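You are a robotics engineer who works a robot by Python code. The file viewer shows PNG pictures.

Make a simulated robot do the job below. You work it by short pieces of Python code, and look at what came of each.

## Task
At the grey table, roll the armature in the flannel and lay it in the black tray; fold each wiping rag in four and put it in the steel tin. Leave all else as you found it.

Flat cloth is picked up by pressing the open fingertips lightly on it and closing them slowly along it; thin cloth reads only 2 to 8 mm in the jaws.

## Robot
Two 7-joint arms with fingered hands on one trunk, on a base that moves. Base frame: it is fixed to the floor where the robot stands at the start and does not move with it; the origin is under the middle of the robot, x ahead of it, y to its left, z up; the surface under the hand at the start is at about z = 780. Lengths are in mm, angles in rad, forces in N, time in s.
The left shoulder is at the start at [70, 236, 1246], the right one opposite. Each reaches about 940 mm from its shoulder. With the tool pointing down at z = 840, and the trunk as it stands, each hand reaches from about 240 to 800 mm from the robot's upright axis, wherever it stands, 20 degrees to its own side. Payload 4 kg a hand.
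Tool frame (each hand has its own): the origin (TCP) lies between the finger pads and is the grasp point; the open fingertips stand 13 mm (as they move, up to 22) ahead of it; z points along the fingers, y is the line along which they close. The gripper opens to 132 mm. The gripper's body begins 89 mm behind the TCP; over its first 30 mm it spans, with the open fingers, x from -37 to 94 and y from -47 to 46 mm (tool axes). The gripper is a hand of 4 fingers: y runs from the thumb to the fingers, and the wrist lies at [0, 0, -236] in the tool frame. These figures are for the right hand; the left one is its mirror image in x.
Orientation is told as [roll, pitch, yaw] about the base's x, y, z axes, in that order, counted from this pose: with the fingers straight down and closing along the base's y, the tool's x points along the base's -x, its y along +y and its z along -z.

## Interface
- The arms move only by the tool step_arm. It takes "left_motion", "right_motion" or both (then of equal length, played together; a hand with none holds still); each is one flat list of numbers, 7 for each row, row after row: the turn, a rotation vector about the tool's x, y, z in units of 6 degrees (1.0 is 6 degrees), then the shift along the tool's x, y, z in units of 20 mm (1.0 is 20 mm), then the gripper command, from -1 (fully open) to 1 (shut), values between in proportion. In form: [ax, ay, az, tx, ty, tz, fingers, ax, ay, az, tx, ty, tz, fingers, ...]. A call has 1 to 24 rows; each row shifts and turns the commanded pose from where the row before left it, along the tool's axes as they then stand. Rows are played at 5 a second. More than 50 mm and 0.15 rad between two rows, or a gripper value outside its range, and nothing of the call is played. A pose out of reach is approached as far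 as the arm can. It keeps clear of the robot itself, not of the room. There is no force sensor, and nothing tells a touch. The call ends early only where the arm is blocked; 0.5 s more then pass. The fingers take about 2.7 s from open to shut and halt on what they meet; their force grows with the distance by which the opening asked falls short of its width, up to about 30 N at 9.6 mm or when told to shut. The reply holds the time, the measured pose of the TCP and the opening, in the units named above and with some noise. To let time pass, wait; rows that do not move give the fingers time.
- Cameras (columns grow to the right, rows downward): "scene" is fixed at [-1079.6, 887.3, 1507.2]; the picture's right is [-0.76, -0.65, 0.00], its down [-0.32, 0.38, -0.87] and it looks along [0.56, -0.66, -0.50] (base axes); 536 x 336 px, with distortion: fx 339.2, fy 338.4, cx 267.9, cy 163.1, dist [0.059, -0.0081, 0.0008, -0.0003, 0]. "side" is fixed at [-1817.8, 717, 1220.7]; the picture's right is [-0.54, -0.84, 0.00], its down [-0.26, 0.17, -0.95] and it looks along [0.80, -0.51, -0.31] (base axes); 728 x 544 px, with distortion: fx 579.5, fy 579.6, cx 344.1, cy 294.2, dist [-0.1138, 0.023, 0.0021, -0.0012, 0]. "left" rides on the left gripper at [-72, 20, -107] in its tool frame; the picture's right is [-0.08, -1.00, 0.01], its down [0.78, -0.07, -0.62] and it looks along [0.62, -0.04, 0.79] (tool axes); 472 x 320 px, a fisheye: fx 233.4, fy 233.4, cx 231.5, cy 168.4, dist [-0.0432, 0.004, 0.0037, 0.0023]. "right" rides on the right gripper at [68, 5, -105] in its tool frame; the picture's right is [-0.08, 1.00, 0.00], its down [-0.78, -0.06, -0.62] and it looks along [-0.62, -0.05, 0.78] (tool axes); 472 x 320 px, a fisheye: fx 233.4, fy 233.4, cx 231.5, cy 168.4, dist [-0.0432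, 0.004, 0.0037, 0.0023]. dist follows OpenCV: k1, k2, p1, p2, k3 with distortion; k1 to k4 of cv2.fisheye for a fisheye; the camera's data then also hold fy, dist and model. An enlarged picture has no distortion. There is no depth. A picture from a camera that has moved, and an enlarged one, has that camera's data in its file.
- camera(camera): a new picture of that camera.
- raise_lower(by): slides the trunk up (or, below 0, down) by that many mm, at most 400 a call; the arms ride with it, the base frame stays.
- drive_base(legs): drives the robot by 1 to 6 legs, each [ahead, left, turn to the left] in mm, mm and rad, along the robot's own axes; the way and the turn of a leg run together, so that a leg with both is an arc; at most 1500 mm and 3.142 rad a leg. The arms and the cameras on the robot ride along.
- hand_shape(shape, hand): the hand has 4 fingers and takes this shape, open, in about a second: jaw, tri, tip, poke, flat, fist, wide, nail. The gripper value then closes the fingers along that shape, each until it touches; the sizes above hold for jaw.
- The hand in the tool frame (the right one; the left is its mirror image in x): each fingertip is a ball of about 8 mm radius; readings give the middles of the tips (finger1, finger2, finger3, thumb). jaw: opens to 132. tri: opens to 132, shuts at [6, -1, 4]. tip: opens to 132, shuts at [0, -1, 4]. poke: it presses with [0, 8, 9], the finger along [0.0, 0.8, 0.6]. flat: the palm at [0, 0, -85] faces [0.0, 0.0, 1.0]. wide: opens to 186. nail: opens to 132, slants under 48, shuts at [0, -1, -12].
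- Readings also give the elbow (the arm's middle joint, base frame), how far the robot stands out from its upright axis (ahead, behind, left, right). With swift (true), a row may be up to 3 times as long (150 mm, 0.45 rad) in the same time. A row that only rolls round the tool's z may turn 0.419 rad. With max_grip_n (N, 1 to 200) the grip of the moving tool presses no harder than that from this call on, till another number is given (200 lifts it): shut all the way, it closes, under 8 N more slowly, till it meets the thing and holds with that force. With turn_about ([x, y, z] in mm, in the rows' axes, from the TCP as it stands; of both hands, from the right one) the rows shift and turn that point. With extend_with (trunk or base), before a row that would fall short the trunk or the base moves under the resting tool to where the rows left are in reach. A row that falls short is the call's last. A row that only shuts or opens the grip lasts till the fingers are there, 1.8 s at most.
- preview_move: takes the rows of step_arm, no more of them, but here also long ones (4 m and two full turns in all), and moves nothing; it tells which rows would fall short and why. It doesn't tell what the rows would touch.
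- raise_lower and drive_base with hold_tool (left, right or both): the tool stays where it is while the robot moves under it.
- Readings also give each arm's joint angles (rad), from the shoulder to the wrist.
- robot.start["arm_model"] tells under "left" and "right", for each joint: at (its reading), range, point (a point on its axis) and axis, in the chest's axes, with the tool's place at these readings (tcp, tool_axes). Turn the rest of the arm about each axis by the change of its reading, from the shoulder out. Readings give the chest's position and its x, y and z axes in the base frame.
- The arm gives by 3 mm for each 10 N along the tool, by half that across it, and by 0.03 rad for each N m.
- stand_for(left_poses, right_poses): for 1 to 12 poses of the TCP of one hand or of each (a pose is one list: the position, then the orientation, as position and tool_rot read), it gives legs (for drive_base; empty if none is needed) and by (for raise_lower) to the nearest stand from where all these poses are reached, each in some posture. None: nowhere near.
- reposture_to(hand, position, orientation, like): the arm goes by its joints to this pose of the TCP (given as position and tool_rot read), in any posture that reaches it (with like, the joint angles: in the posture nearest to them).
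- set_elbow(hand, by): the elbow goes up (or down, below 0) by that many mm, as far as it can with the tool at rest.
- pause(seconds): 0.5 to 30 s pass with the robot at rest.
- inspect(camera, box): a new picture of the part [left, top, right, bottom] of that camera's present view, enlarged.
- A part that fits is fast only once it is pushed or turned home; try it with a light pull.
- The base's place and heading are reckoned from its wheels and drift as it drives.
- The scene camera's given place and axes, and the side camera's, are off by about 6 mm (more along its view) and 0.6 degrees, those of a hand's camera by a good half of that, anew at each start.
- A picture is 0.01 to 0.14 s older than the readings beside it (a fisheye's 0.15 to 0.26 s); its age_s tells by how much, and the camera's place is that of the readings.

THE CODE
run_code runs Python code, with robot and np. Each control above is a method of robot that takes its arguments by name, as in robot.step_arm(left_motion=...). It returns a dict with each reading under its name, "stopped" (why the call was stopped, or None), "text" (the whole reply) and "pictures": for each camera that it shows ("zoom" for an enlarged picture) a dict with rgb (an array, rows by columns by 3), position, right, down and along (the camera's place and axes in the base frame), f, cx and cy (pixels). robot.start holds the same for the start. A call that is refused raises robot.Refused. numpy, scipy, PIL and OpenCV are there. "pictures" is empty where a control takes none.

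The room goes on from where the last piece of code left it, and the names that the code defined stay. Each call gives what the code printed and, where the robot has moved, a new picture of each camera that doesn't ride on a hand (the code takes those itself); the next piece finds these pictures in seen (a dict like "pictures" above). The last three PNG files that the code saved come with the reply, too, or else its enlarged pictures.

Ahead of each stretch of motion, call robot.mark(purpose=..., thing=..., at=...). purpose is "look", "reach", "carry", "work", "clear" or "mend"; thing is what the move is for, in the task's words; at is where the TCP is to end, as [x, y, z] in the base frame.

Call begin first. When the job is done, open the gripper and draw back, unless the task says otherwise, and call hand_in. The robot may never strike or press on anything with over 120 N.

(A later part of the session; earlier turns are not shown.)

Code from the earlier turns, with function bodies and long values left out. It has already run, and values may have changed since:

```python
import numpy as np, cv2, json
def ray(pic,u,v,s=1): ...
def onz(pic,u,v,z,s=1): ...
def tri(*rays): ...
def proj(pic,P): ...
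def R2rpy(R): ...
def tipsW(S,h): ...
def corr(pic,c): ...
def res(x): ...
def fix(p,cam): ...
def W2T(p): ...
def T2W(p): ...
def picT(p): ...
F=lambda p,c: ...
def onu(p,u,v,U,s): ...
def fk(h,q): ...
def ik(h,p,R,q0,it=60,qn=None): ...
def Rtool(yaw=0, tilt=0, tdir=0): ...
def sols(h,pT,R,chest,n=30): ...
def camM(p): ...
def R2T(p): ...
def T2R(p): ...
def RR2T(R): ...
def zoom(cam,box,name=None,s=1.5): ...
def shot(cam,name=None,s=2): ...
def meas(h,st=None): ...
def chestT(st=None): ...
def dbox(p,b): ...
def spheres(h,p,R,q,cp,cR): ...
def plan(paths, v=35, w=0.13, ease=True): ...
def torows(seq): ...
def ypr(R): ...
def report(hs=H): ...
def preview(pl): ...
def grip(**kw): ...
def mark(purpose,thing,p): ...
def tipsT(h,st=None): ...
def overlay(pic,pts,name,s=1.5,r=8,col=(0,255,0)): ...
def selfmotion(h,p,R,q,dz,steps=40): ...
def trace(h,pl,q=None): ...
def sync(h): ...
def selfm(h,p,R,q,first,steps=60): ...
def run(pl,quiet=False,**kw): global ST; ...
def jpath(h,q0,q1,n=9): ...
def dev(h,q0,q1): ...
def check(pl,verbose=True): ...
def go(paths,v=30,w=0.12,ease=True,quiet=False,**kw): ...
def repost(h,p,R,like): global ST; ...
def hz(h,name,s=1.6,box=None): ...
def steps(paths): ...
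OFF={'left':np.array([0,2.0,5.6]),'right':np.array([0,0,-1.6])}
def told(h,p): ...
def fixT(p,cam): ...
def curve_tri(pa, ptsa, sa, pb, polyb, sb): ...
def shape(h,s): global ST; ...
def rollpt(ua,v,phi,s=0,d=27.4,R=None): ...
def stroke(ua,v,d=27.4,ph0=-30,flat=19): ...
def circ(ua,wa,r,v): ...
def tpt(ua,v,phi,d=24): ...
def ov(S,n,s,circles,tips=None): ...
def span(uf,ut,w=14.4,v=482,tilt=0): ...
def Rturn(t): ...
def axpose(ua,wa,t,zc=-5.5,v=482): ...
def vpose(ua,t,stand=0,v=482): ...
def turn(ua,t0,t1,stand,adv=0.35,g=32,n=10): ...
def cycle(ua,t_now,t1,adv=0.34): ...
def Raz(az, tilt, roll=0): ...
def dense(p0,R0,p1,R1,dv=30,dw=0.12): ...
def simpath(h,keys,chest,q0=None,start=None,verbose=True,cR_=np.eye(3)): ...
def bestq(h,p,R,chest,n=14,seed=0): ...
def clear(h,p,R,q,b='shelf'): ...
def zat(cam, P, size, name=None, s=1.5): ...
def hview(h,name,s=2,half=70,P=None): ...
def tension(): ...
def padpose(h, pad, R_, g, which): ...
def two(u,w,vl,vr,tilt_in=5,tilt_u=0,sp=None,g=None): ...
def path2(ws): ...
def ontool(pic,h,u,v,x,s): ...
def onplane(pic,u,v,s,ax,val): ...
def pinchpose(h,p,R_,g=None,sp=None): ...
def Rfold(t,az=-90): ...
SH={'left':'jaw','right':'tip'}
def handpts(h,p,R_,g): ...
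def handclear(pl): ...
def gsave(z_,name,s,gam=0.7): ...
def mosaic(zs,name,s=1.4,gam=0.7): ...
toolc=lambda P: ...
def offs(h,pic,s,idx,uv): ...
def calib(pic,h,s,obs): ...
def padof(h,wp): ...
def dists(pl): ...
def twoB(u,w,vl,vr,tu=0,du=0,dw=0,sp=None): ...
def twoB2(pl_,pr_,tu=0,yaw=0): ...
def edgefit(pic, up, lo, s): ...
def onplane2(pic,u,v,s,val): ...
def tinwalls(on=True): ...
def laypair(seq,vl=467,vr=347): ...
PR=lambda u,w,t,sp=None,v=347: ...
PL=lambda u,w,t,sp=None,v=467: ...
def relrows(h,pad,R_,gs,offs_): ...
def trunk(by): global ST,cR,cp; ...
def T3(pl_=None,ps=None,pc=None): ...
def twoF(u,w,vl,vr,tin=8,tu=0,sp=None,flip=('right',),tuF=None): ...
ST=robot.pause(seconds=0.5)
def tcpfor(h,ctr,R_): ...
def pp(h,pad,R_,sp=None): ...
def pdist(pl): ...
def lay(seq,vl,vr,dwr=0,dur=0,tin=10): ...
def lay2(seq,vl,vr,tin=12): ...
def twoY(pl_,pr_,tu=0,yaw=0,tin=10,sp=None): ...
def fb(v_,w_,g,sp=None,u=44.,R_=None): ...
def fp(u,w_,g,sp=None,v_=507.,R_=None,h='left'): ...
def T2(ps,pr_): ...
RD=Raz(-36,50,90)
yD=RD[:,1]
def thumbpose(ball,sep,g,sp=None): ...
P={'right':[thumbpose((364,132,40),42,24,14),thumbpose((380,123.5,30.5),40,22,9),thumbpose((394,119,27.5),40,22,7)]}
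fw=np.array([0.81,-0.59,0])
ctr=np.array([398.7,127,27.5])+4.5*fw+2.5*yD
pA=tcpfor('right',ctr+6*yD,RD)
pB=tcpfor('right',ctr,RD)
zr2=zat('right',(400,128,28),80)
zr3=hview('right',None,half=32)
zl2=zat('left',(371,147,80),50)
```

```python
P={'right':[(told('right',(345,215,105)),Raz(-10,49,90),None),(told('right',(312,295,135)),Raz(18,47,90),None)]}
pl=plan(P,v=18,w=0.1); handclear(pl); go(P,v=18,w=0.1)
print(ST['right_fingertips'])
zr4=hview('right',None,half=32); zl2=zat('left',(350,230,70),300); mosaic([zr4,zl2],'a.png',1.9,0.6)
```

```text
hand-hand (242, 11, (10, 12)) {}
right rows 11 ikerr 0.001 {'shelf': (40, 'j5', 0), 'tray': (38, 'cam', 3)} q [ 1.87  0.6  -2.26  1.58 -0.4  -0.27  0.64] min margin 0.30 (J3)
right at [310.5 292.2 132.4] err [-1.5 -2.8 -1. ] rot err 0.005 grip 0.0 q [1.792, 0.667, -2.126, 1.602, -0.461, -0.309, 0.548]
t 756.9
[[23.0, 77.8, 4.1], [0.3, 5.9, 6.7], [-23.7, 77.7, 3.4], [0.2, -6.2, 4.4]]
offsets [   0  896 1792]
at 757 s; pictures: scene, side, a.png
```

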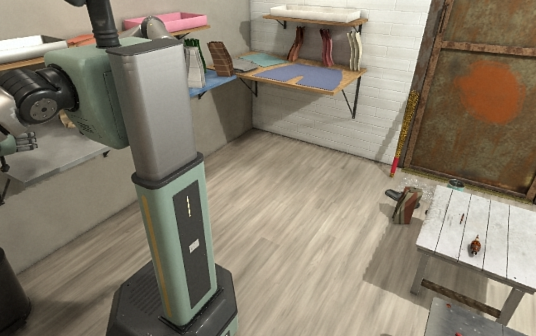

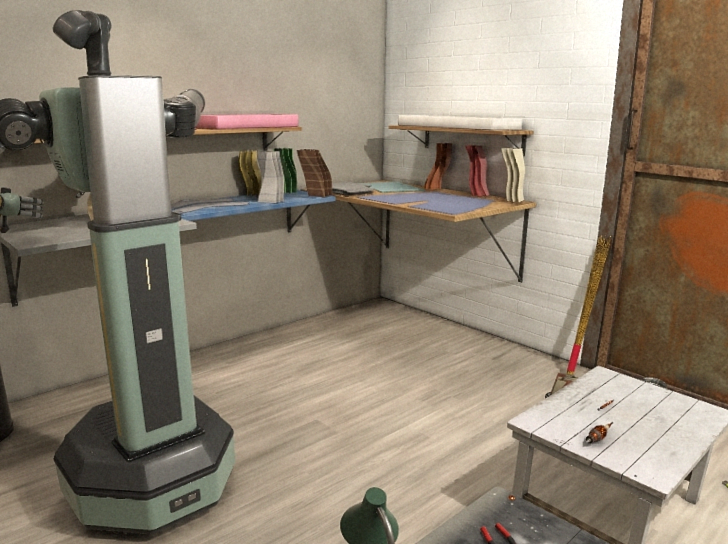

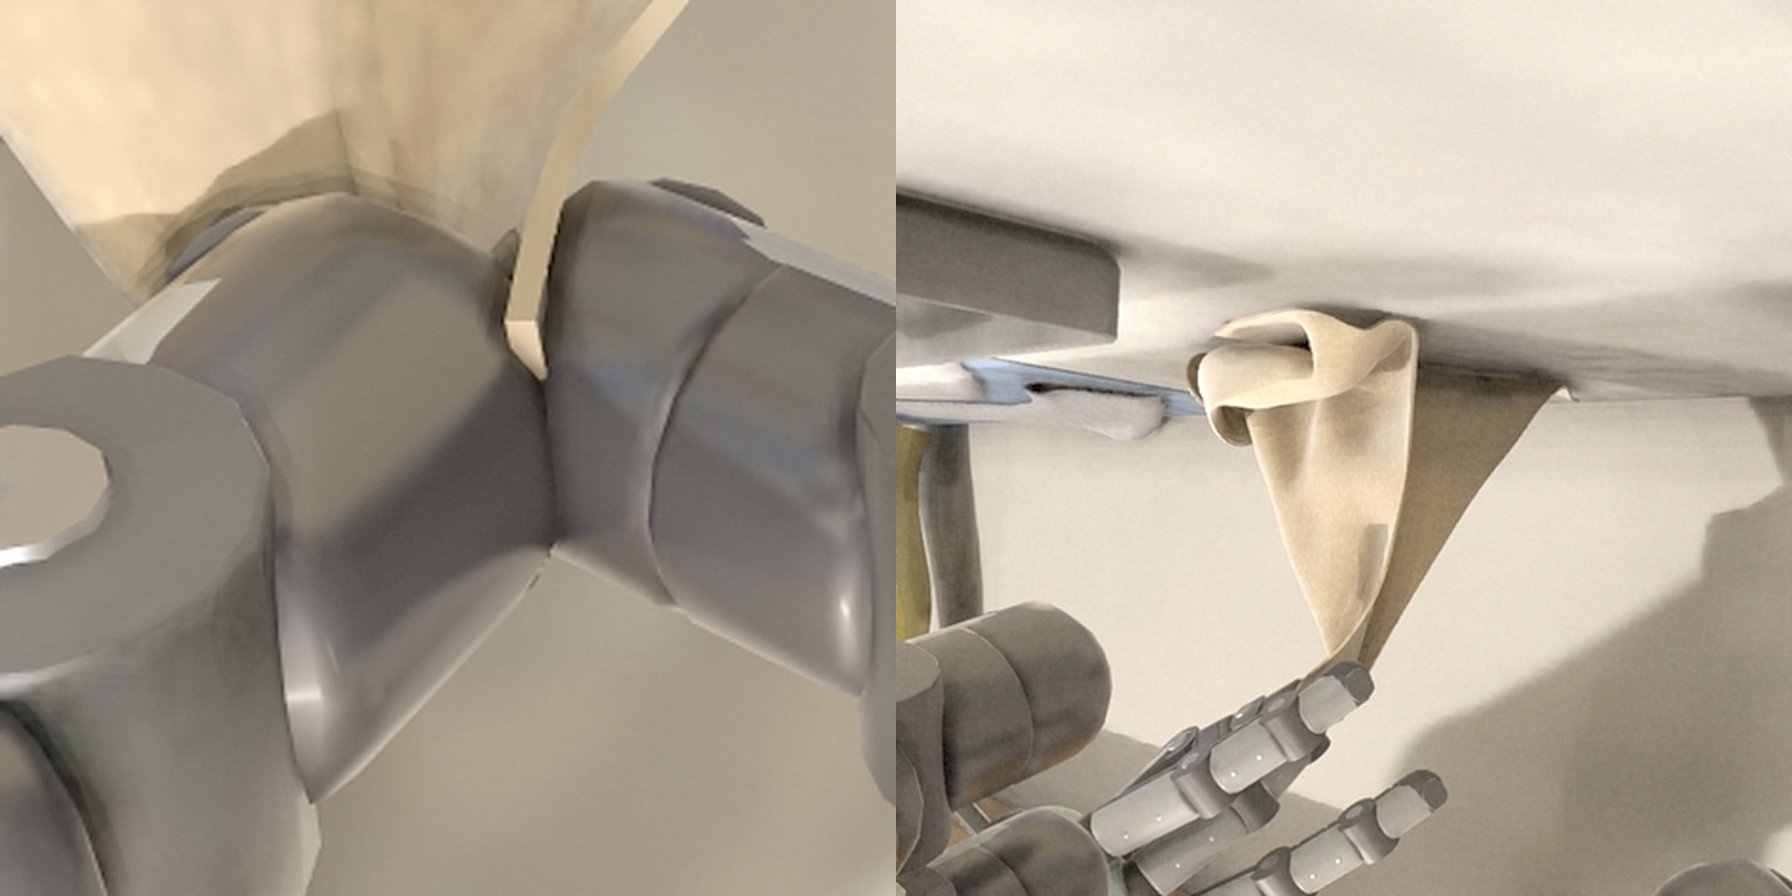

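```python
shape('left','tip'); SH['left']='tip'
P={'right':[(told('right',(255,372,185)),Raz(36,44,90),None),(told('right',(195,408,255)),Raz(46,42,90),None),(told('right',(150,410,325)),Raz(52,40,90),None)],
   'left':[(None,None,100),(None,None,70),(told('left',(88,588,120)),Raz(-58,74,-90),50)]}
pl=plan(P,v=20,w=0.1); handclear(pl); go(P,v=20,w=0.1)
trunk(50)
L=shot('left'); R_c=shot('right'); mosaic([L,R_c],'b.png',1.8,0.7)
zl=zat('left',(150,415,170),300); zs=zat('side',(150,420,160),260); zc=zat('scene',(150,420,160),260); mosaic([zl,zs],'a.png',1.5,0.7); gsave(zc,'c.png',1.7,0.7)
```

```text
left tip None [[-23.1, 98.9, -9.4], [-0.5, 72.7, 6.1], [22.7, 99.3, -9.2], [-0.5, -73.5, 4.7]]
hand-hand (142, 10, (0, 10)) {}
left rows 16 ikerr 0.000 {} q [ 0.4   1.18 -0.84  2.05 -0.22  0.16 -0.59] min margin 0.47 (J4)
right rows 16 ikerr 0.001 {} q [ 2.22  0.7  -1.97  1.92 -0.75  0.21  0.48] min margin 0.44 (J3)
right at [148.6 407.  322. ] err [-1.4 -3.  -1.4] rot err 0.004 grip 0.0 q [2.227, 0.724, -1.97, 1.948, -0.756, 0.201, 0.482]
left at [ 85.3 586.9 123.9] err [-2.7 -3.1 -1.7] rot err 0.006 grip 47.4 q [0.393, 1.189, -0.845, 2.075, -0.209, 0.131, -0.586]
t 761.7
trunk None [-442.  461.  464.] 50.5
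offsets [   0  849 1698]
offsets [   0  708 1800]
at 766 s; pictures: scene, side, b.png, a.png, c.png
```

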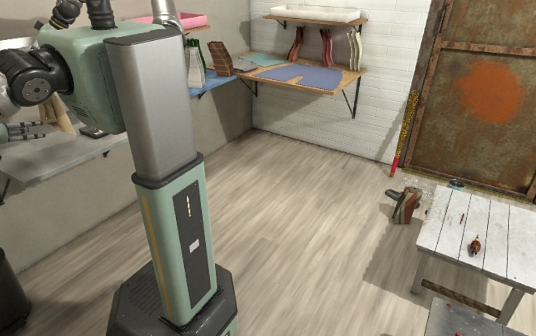

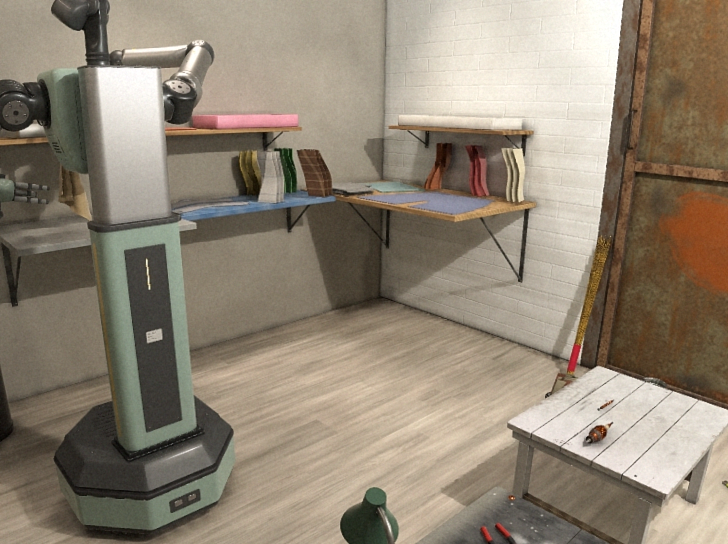

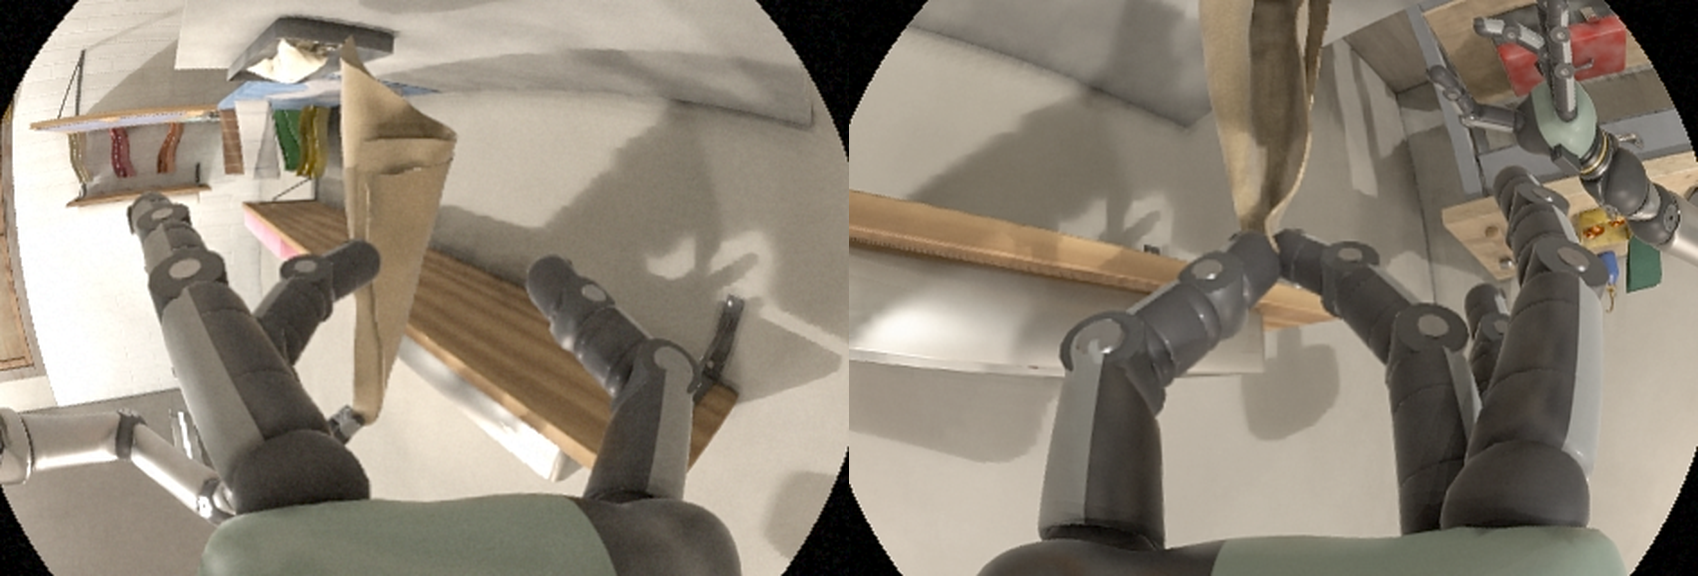

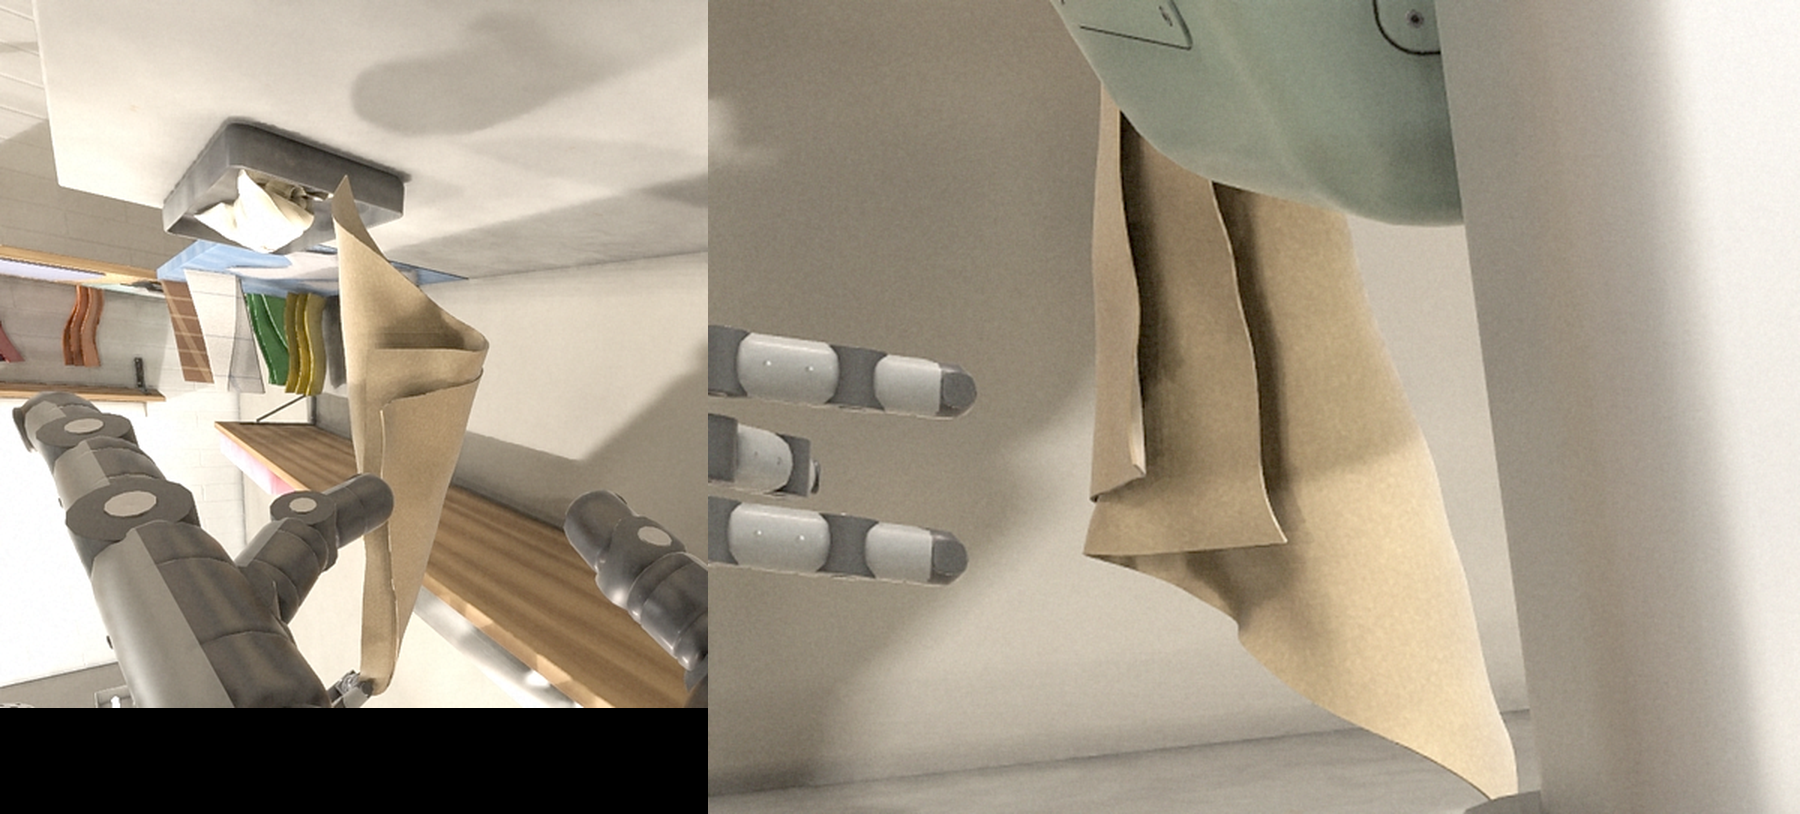

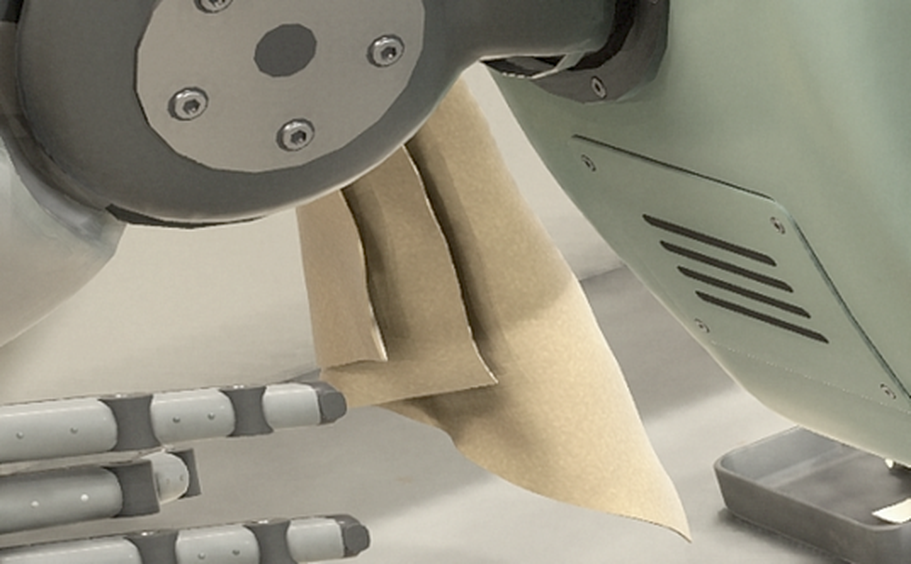

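```python
print('outer',T3((381,409),(1144,476),(386,360))); print('inner',T3((369,350),(1285,543),(497,383))); print('diag',T3((345,176),None,(691,543)))
zl3=zat('left',(150,450,150),130); zs3=zat('side',(150,450,150),130); mosaic([zl3,zs3],'a.png',1.55,0.7)
zr=zoom('right',[170,0,300,150]); gsave(zr,'b.png',2,0.7)
```

```text
outer (array([116.6, 465.2, 150.7]), [0.8, 1.7, 2.3])
inner (array([128.2, 425.2, 124.7]), [0.3, 0.7, 0.7])
diag (array([136. , 368.9,  32.4]), [2.4, 2.4])
offsets [   0  731 1859]
at 766 s; pictures: a.png, b.png
```

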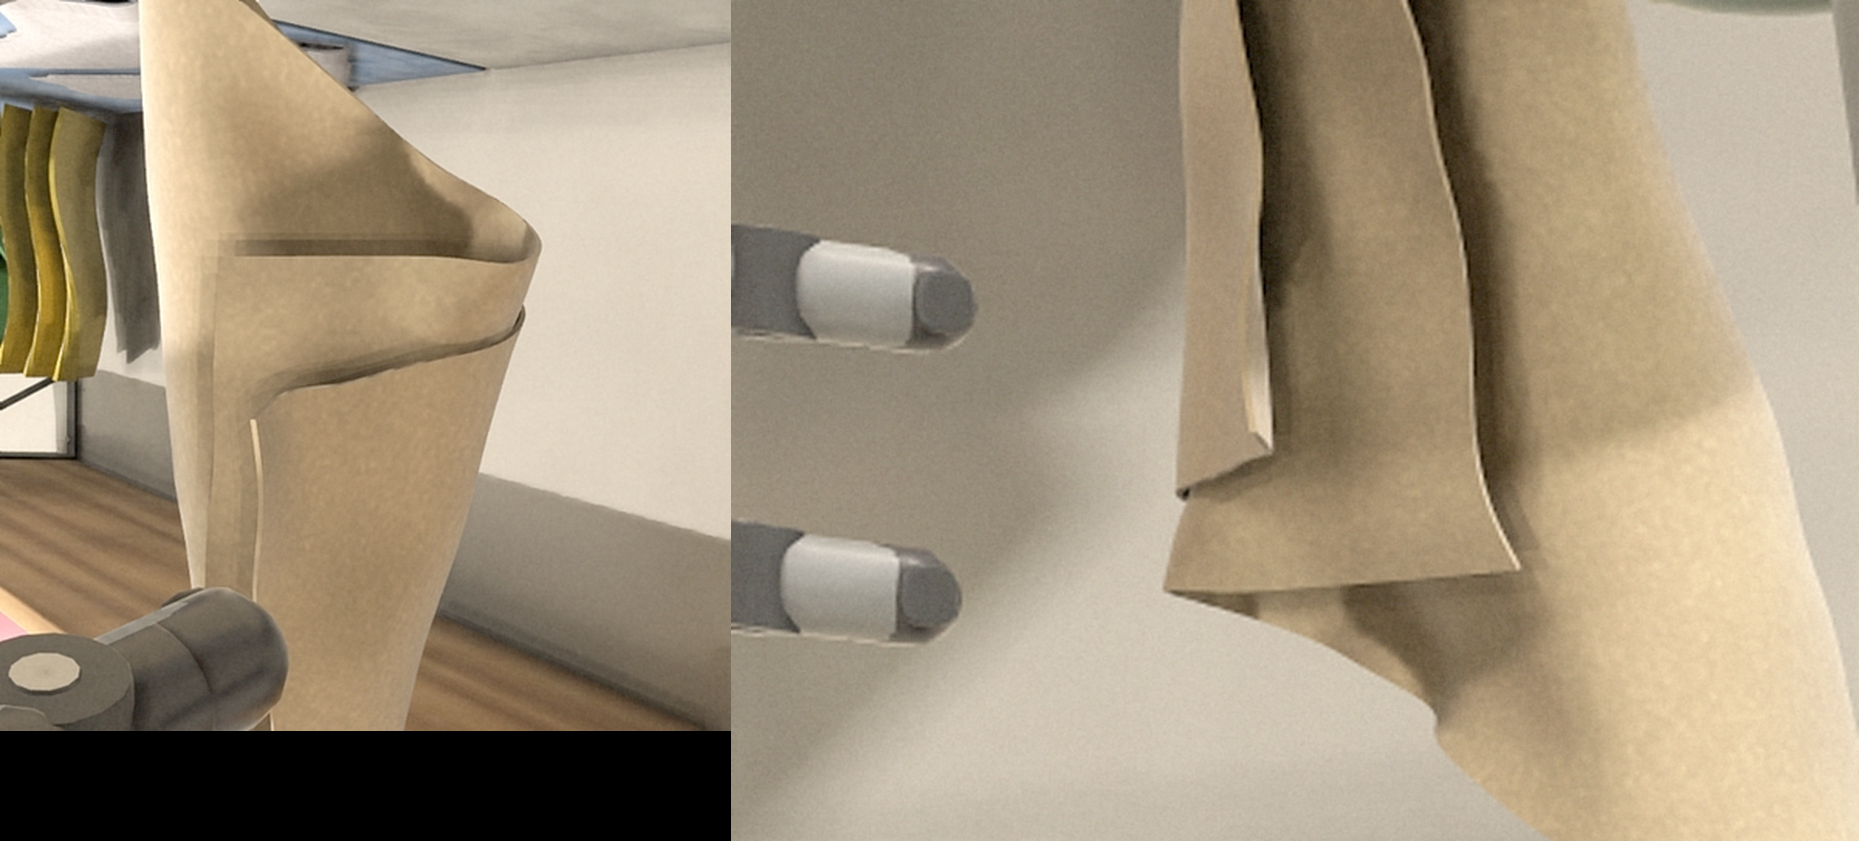

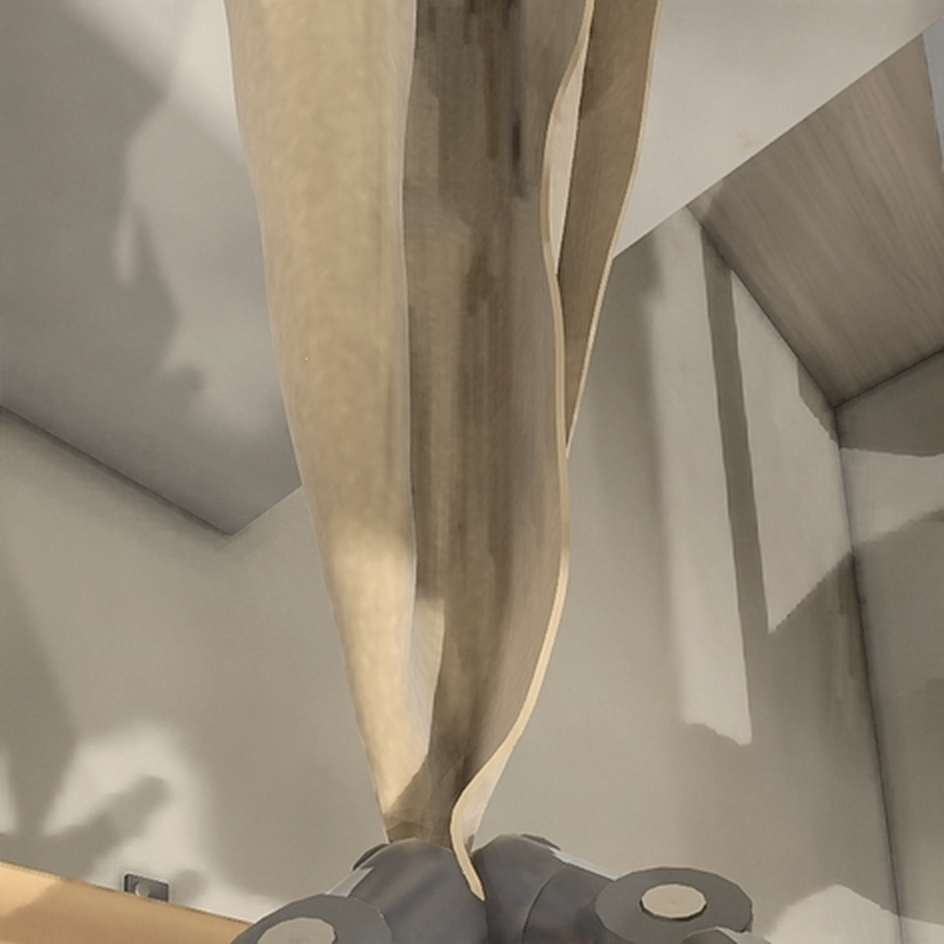

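```python
def T4(a,b): 
    p,e=tri(ray(zl3,*a,1.55),ray(zs3,b[0]-731,b[1],1.55)); return p.round(1),e
print('corner',T4((252,420),(1253,433)),'bend',T4((277,394),(1272,452)))
print('bottom'); o=curve_tri(zl3,[(265,405),(300,388),(340,381),(420,362),(510,338)],1.55,zs3,[(x-731,y) for x,y in [(1253,433),(1272,452),(1230,470),(1178,492)]],1.55)
print('side'); o=curve_tri(zl3,[(257,450),(261,500),(258,580)],1.55,zs3,[(x-731,y) for x,y in [(1253,433),(1246,380),(1250,310),(1259,220),(1260,130),(1245,30)]],1.55)
print('inner bottom'); o=curve_tri(zl3,[(222,256),(300,254),(400,256),(500,263)],1.55,zs3,[(x-731,y) for x,y in [(1519,568),(1400,578),(1280,587),(1166,590)]],1.55)
```

```text
corner (array([115.1, 466.6, 152.1]), [1.0, 1.0]) bend (array([122.2, 462.4, 147.8]), [0.9, 0.9])
bottom
(265, 405) [118.  465.4 148.6] [0.0, 0.0]
(300, 388) [117.6 478.3 144.3] [0.0, 0.0]
(340, 381) [126.8 476.  143.1] [0.0, 0.0]
(420, 362) [146.4 471.7 139.8] [0.4, 0.4]
(510, 338) [172.5 464.6 135.6] [1.2, 1.2]
side
(257, 450) [116.1 466.6 156.2] [0.0, 0.0]
(261, 500) [118.2 465.2 165.4] [0.0, 0.0]
(258, 580) [120.6 460.9 181.4] [0.0, 0.0]
inner bottom
(222, 256) [128.6 424.3 124.4] [0.2, 0.2]
(300, 254) [144.7 427.2 122.4] [0.0, 0.0]
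(400, 256) [155.  448.9 121.2] [0.0, 0.0]
(500, 263) [164.3 469.  121.1] [0.0, 0.0]
at 766 s; pictures: none, as the robot has not moved
```

```python
mark('reach','second corner of the tan rag',(132,460,162))
RC=Raz(-32,72,-90); zC=RC[:,2]; yC=RC[:,1]; padC=np.array([132,460,162.])
P={'left':[(told('left',(78,540,176)),Raz(-44,73,-90),42),(tcpfor('left',padC-50*zC-5*yC,RC),RC,36)]}
pl=plan(P,v=18,w=0.1); handclear(pl); go(P,v=18,w=0.1)
zl=zat('left',(125,462,160),110); zs=zat('side',(120,462,160),130); mosaic([zl,zs],'a.png',1.55,0.7)
print((tipsT('left')-OFF['left']).round(1))
```

```text
hand-hand (130, 7, (13, 10)) {}
left rows 7 ikerr 0.000 {} q [ 0.31  0.79 -0.93  2.27  0.13 -0.72 -0.86] min margin 0.23 (J4)
left at [ 89.9 492.  184. ] err [-3.3 -2.9 -2.4] rot err 0.004 grip 35.4 q [0.286, 0.773, -0.934, 2.281, 0.166, -0.723, -0.908]
t 767.9
offsets [   0  731 1859]
[[ 23.2 415.1 158.9]
 [ 79.5 464.7 177.6]
 [ 31.8 406.5 204.2]
 [108.5 511.5 177.7]]
at 768 s; pictures: scene, side, a.png
```

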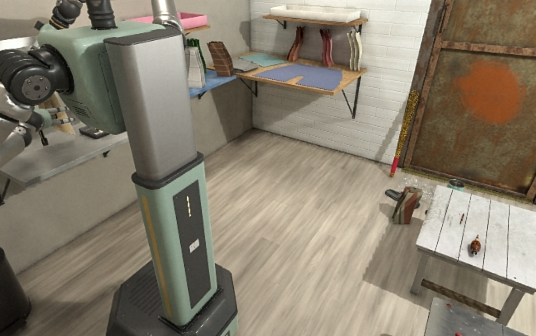

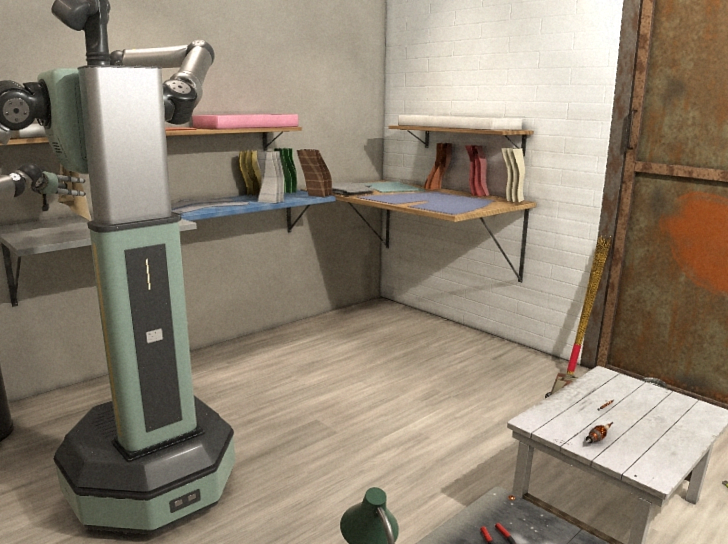

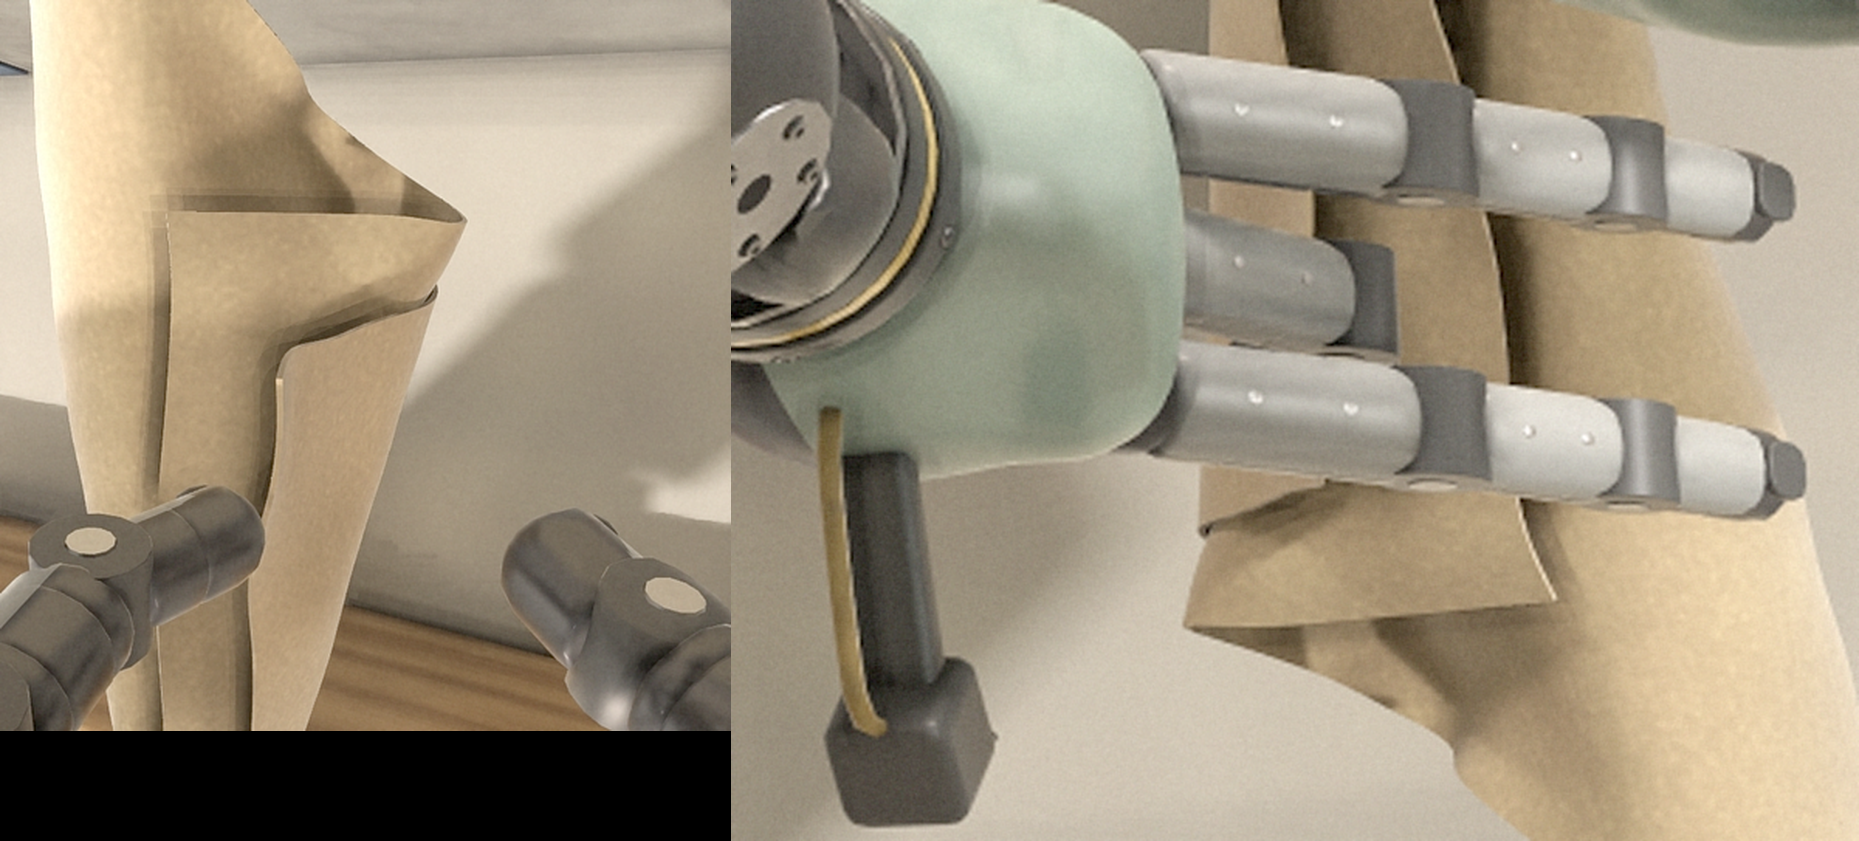

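```python
cl=calib(zl,'left',1.55,[(1,(220,530)),(3,(550,560))])
off=cl['position']-zl['position']; c3=dict(zl3); c3['position']=zl3['position']+off
for nm,a,b,c in [('corner',(280,378),(252,420),(1253,433)),('bend',(294,346),(277,394),(1272,452)),('far',(432,300),(515,335),(1178,492)),('inner',(167,211),(222,256),(1519,568))]:
    print(nm,tri(ray(cl,*a,1.55),ray(c3,*b,1.55)),tri(ray(zl,*a,1.55),ray(zl3,*b,1.55),ray(zs3,c[0]-731,c[1],1.55)))
print('side hem'); o=curve_tri(cl,[(282,420),(275,480),(255,560),(249,620)],1.55,c3,[(252,420),(257,450),(261,500),(258,580),(262,660),(272,730)],1.55)
print('bottom'); o=curve_tri(cl,[(310,342),(340,333),(380,318)],1.55,c3,[(277,394),(300,388),(340,381),(420,362),(510,338)],1.55)
for px in [(340,333),(380,318),(410,308)]: print([onz(cl,*px,w_,1.55).round().tolist() for w_ in (144,141)])
print(cl['position'])
```

```text
offsets [[2.0, 0.9, -4.6], [-0.5, -5.9, -3.6]]
corner (array([124.4 , 449.4 , 158.47]), [1.0, 1.0]) (array([114.16, 461.97, 152.82]), [7.2, 3.1, 5.0])
bend (array([130.14, 448.43, 153.24]), [0.7, 0.7]) (array([121.63, 458.33, 148.32]), [6.0, 2.5, 4.2])
far (array([185.04, 451.56, 140.88]), [2.5, 2.5]) (array([174.97, 460.16, 136.46]), [6.6, 3.0, 4.7])
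inner (array([134.4 , 413.88, 129.78]), [1.6, 1.6]) (array([127.41, 422.39, 125.68]), [4.4, 2.4, 2.4])
side hem
(282, 420) [126.4 449.4 167.2] [0.1, 0.1]
(275, 480) [128.1 447.9 179.1] [0.0, 0.0]
(255, 560) [132.  442.2 197.2] [0.0, 0.0]
(249, 620) [135.  439.9 211.8] [0.0, 0.0]
bottom
(310, 342) [127.4 453.3 152.4] [0.4, 0.4]
(340, 333) [126.7 459.7 150.7] [0.0, 0.0]
(380, 318) [140.6 460.5 147.7] [0.0, 0.0]
[[-58.0, 558.0, 144.0], [-141.0, 602.0, 141.0]]
[[-103.0, 578.0, 144.0], [-300.0, 673.0, 141.0]]
[[-730.0, 856.0, 144.0], [-2494.0, 1645.0, 141.0]]
[-24.69 540.29 145.2 ]
at 768 s; pictures: none, as the robot has not moved
```

```python
cs=calib(zs,'left',1.55,[(2,(1757-731,200)),(0,(1768-731,472))])
print('inner corner side ray then/now on u=128',onplane(zs3,1519-731,568,1.55,0,128),onplane(zs,1555-731,600,1.55,0,128),onplane(cs,1555-731,600,1.55,0,128))
print('inner: left now x side now',tri(ray(cl,167,211,1.55),ray(cs,1555-731,600,1.55)))
zc=zat('scene',(110,462,160),130); gsave(zc,'a.png',2.2,0.7)
R_c=shot('right'); print(proj(R_c,np.array([118,460,155.])))
for t in (110,115,120,125): 
    o,d=ray(cl,280,378,1.55); print((o+d*(t-o[0])/d[0]).round(1))
o2=onplane(zs3,1253-731,433,1.55,0,118)+(cs['position']-zs['position']); print('side ray of corner (calibrated) passes',o2.round(1))
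```

```text
offsets [[0.2, 2.0, -3.6], [-0.1, 0.3, -1.5]]
inner corner side ray then/now on u=128 [128.  424.4 124.7] [128.  422.6 124.6] [128.  421.5 127.1]
inner: left now x side now (array([121.95, 423.46, 130.26]), [2.2, 2.2])
[273.34 -28.49]
[110.  458.2 158.1]
[115.  455.2 158.6]
[120.  452.2 159.1]
[125.  449.1 159.6]
side ray of corner (calibrated) passes [117.9 465.  155.2]
at 768 s; pictures: a.png
```

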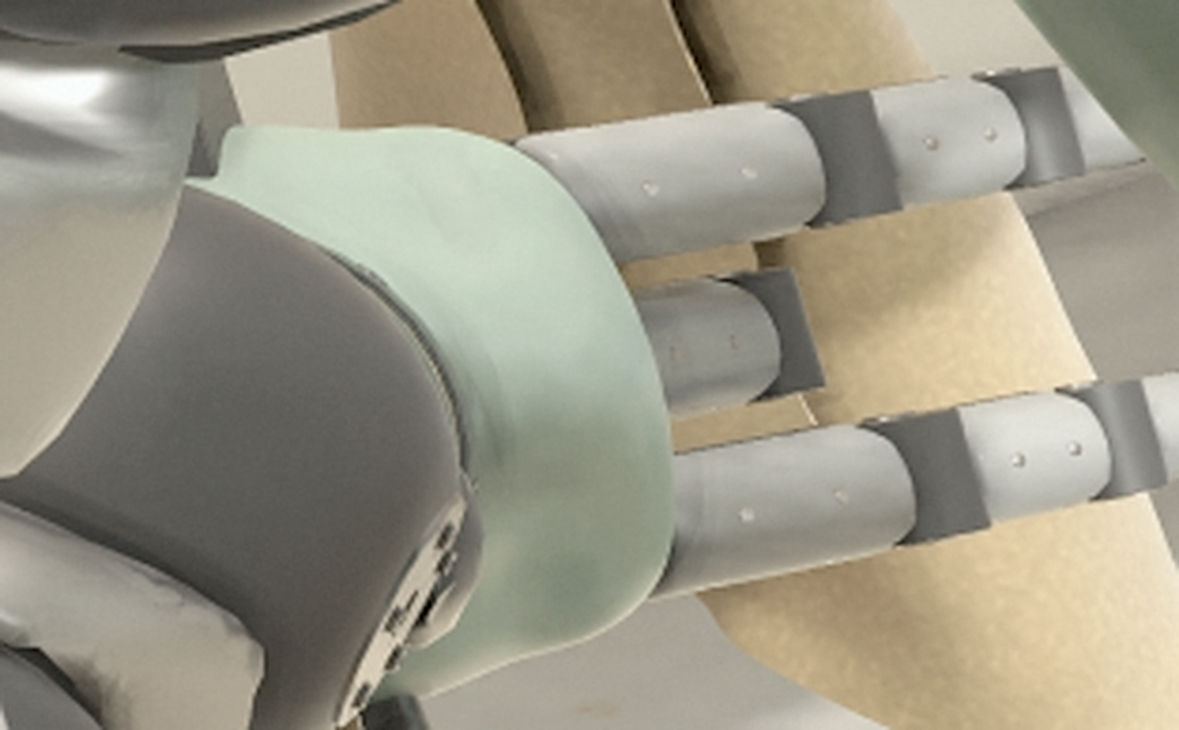

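```python
padC=np.array([134,450.5,166.])
go({'left':[(tcpfor('left',padC-25*zC-5*yC,RC),RC,32,13),(tcpfor('left',padC-5*yC,RC),RC,29,8)]},v=13,w=0.1)
print((tipsT('left')-OFF['left']).round(1))
zl5=zat('left',padC,80); zc=zat('scene',(120,455,165),110); zs=zat('side',(120,455,165),110); mosaic([zl5,zs],'a.png',1.55,0.7); gsave(zc,'b.png',1.8,0.7)
```

```text
left rows 7 ikerr 0.001 {} q [ 0.39  0.64 -0.94  2.11  0.08 -0.71 -0.87] min margin 0.24 (J4)
left at [132.6 458.2 172. ] err [-2.9 -2.  -3. ] rot err 0.004 grip 29.1 q [0.374, 0.63, -0.949, 2.119, 0.117, -0.714, -0.908]
t 770.7
[[ 62.4 378.  147.3]
 [124.8 435.2 164.6]
 [ 76.4 372.7 191. ]
 [148.  475.2 165. ]]
offsets [   0  731 1859]
at 771 s; pictures: scene, side, a.png, b.png
```

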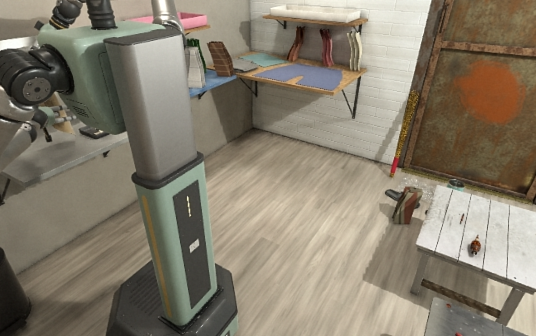

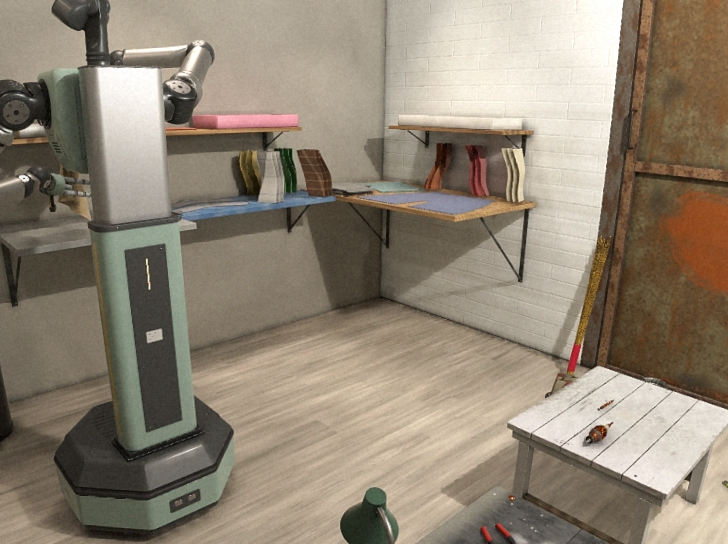

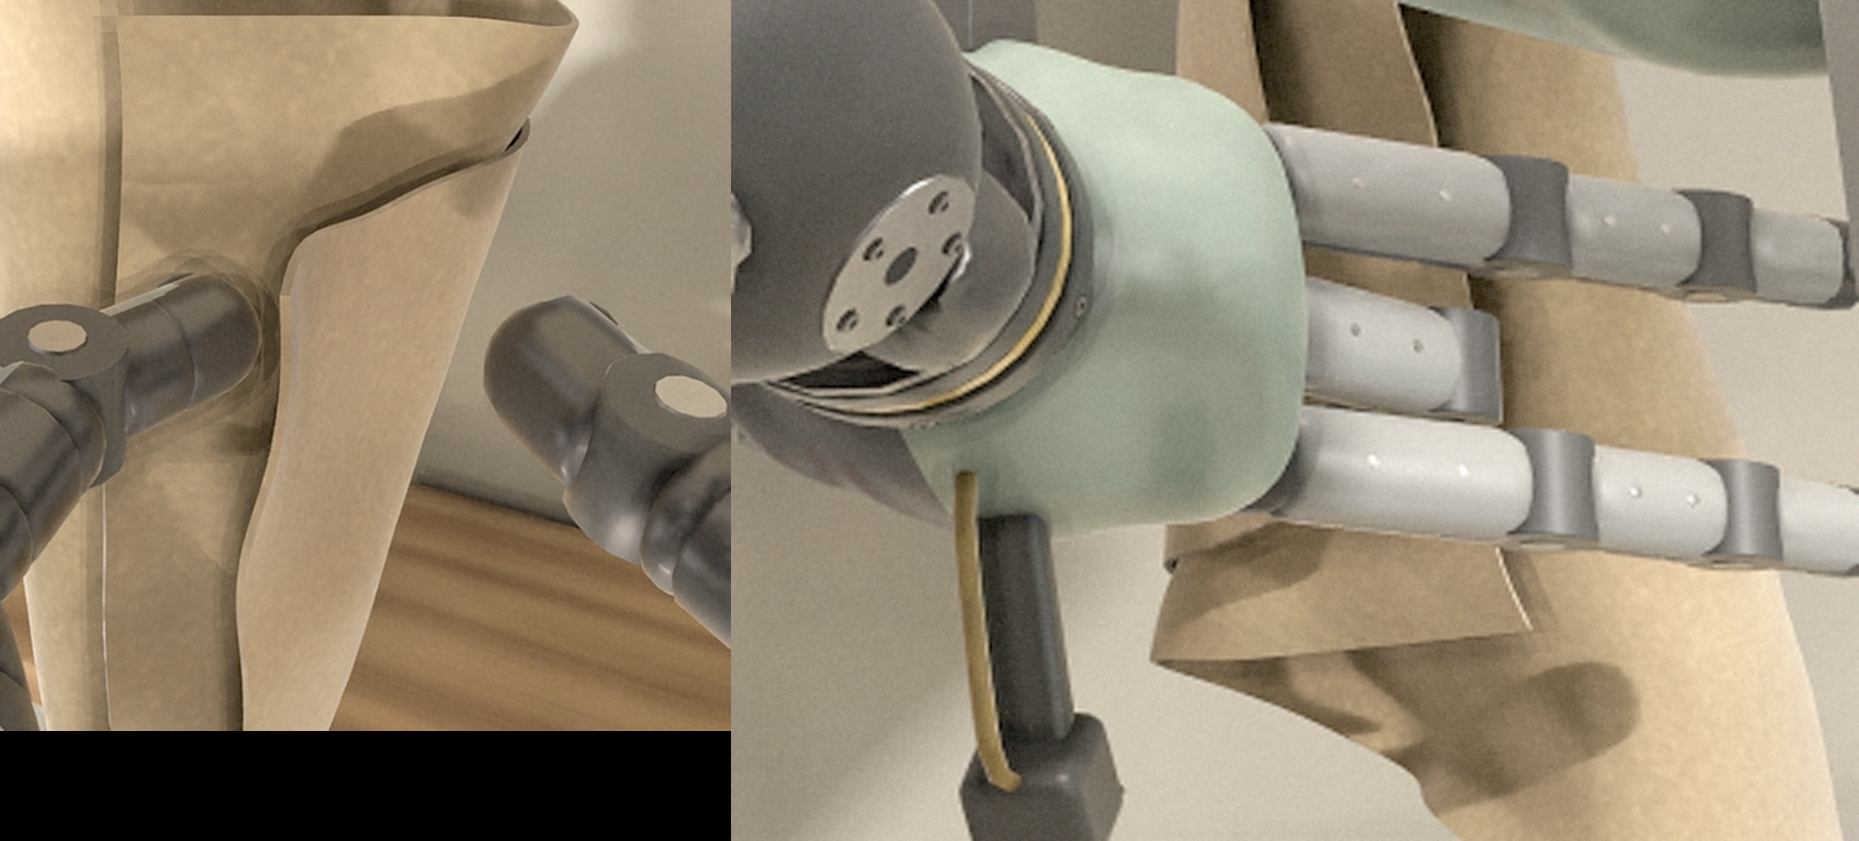

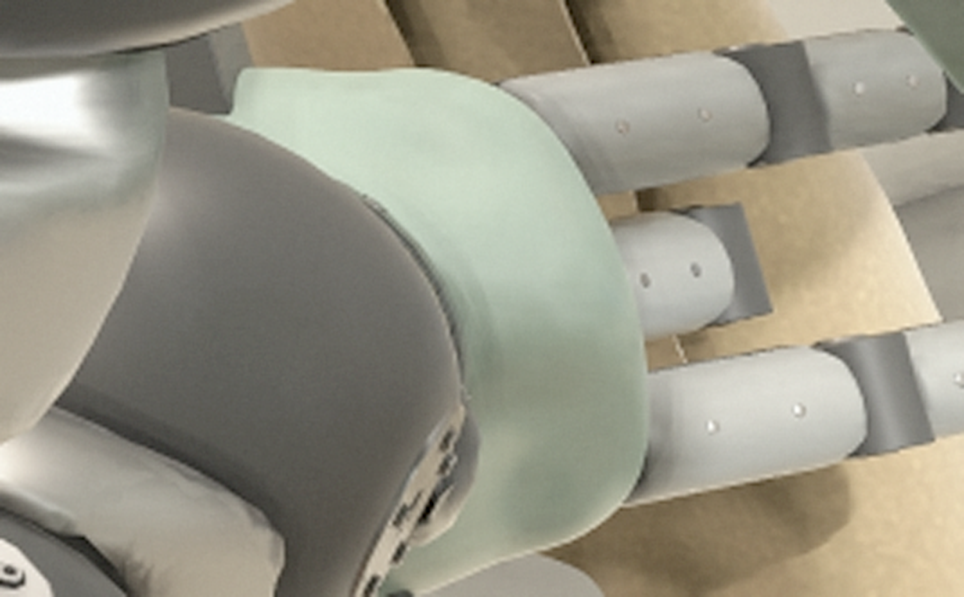

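```python
c5=calib(zl5,'left',1.55,[(1,(207,330)),(3,(545,358))])
off=c5['position']-zl5['position']; c4=dict(zl); c4['position']=zl['position']+off
for nm,a,b in [('corner',(283,294),(280,378)),('bend',(305,237),(294,346)),('far',(524,140),(433,300)),('inner',(117,16),(167,211))]: print(nm,tri(ray(c5,*a,1.55),ray(c4,*b,1.55)))
t_=tipsT('left')-OFF['left']; print((t_[1]+t_[3])/2)
```

```text
offsets [[0.6, -0.3, -2.6], [-0.7, -5.3, -2.7]]
corner (array([127.88, 447.2 , 158.64]), [0.9, 0.9])
bend (array([136.14, 444.88, 153.14]), [0.8, 0.8])
far (array([175.69, 456.75, 141.77]), [0.3, 0.3])
inner (array([134.91, 414.79, 129.97]), [0.1, 0.1])
[136.43 455.21 164.78]
at 771 s; pictures: none, as the robot has not moved
```

```python
padC=np.array([146.5,446,168.])
pA=tcpfor('left',padC-8*yC,RC); pB=tcpfor('left',padC-1*yC,RC)
go({'left':[(pA,RC,28,7)]},v=7,w=0.1)
zl6=zat('left',padC,80)
run(steps({'left':[(pA+0.4*(pB-pA),RC,17),(pA+0.8*(pB-pA),RC,5),(pB,RC,-18),(pB,RC,-18),(pB,RC,-18)]}),max_grip_n=14)
zl7=zat('left',padC,80); mosaic([zl6,zl7],'a.png',1.8,0.7); print(ST['left_fingertips'])
```

```text
left rows 4 ikerr 0.001 {} q [ 0.42  0.62 -0.93  2.07  0.04 -0.7  -0.84] min margin 0.41 (J4)
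left at [146.6 456.3 173.9] err [-3.  -1.9 -3.1] rot err 0.005 grip 29.1 q [0.401, 0.614, -0.937, 2.082, 0.077, -0.707, -0.878]
t 771.7
left at [143.3 450.5 174.3] err [-2.5 -1.7 -2.7] rot err 0.005 grip 0.0 q [0.4, 0.6, -0.948, 2.086, 0.094, -0.721, -0.897]
t 773.5
offsets [   0  849 1698]
[[-23.5, 103.5, -11.5], [0.0, 8.7, 7.8], [23.5, 101.6, -9.8], [0.0, -8.7, 4.2]]
at 775 s; pictures: scene, side, a.png
```

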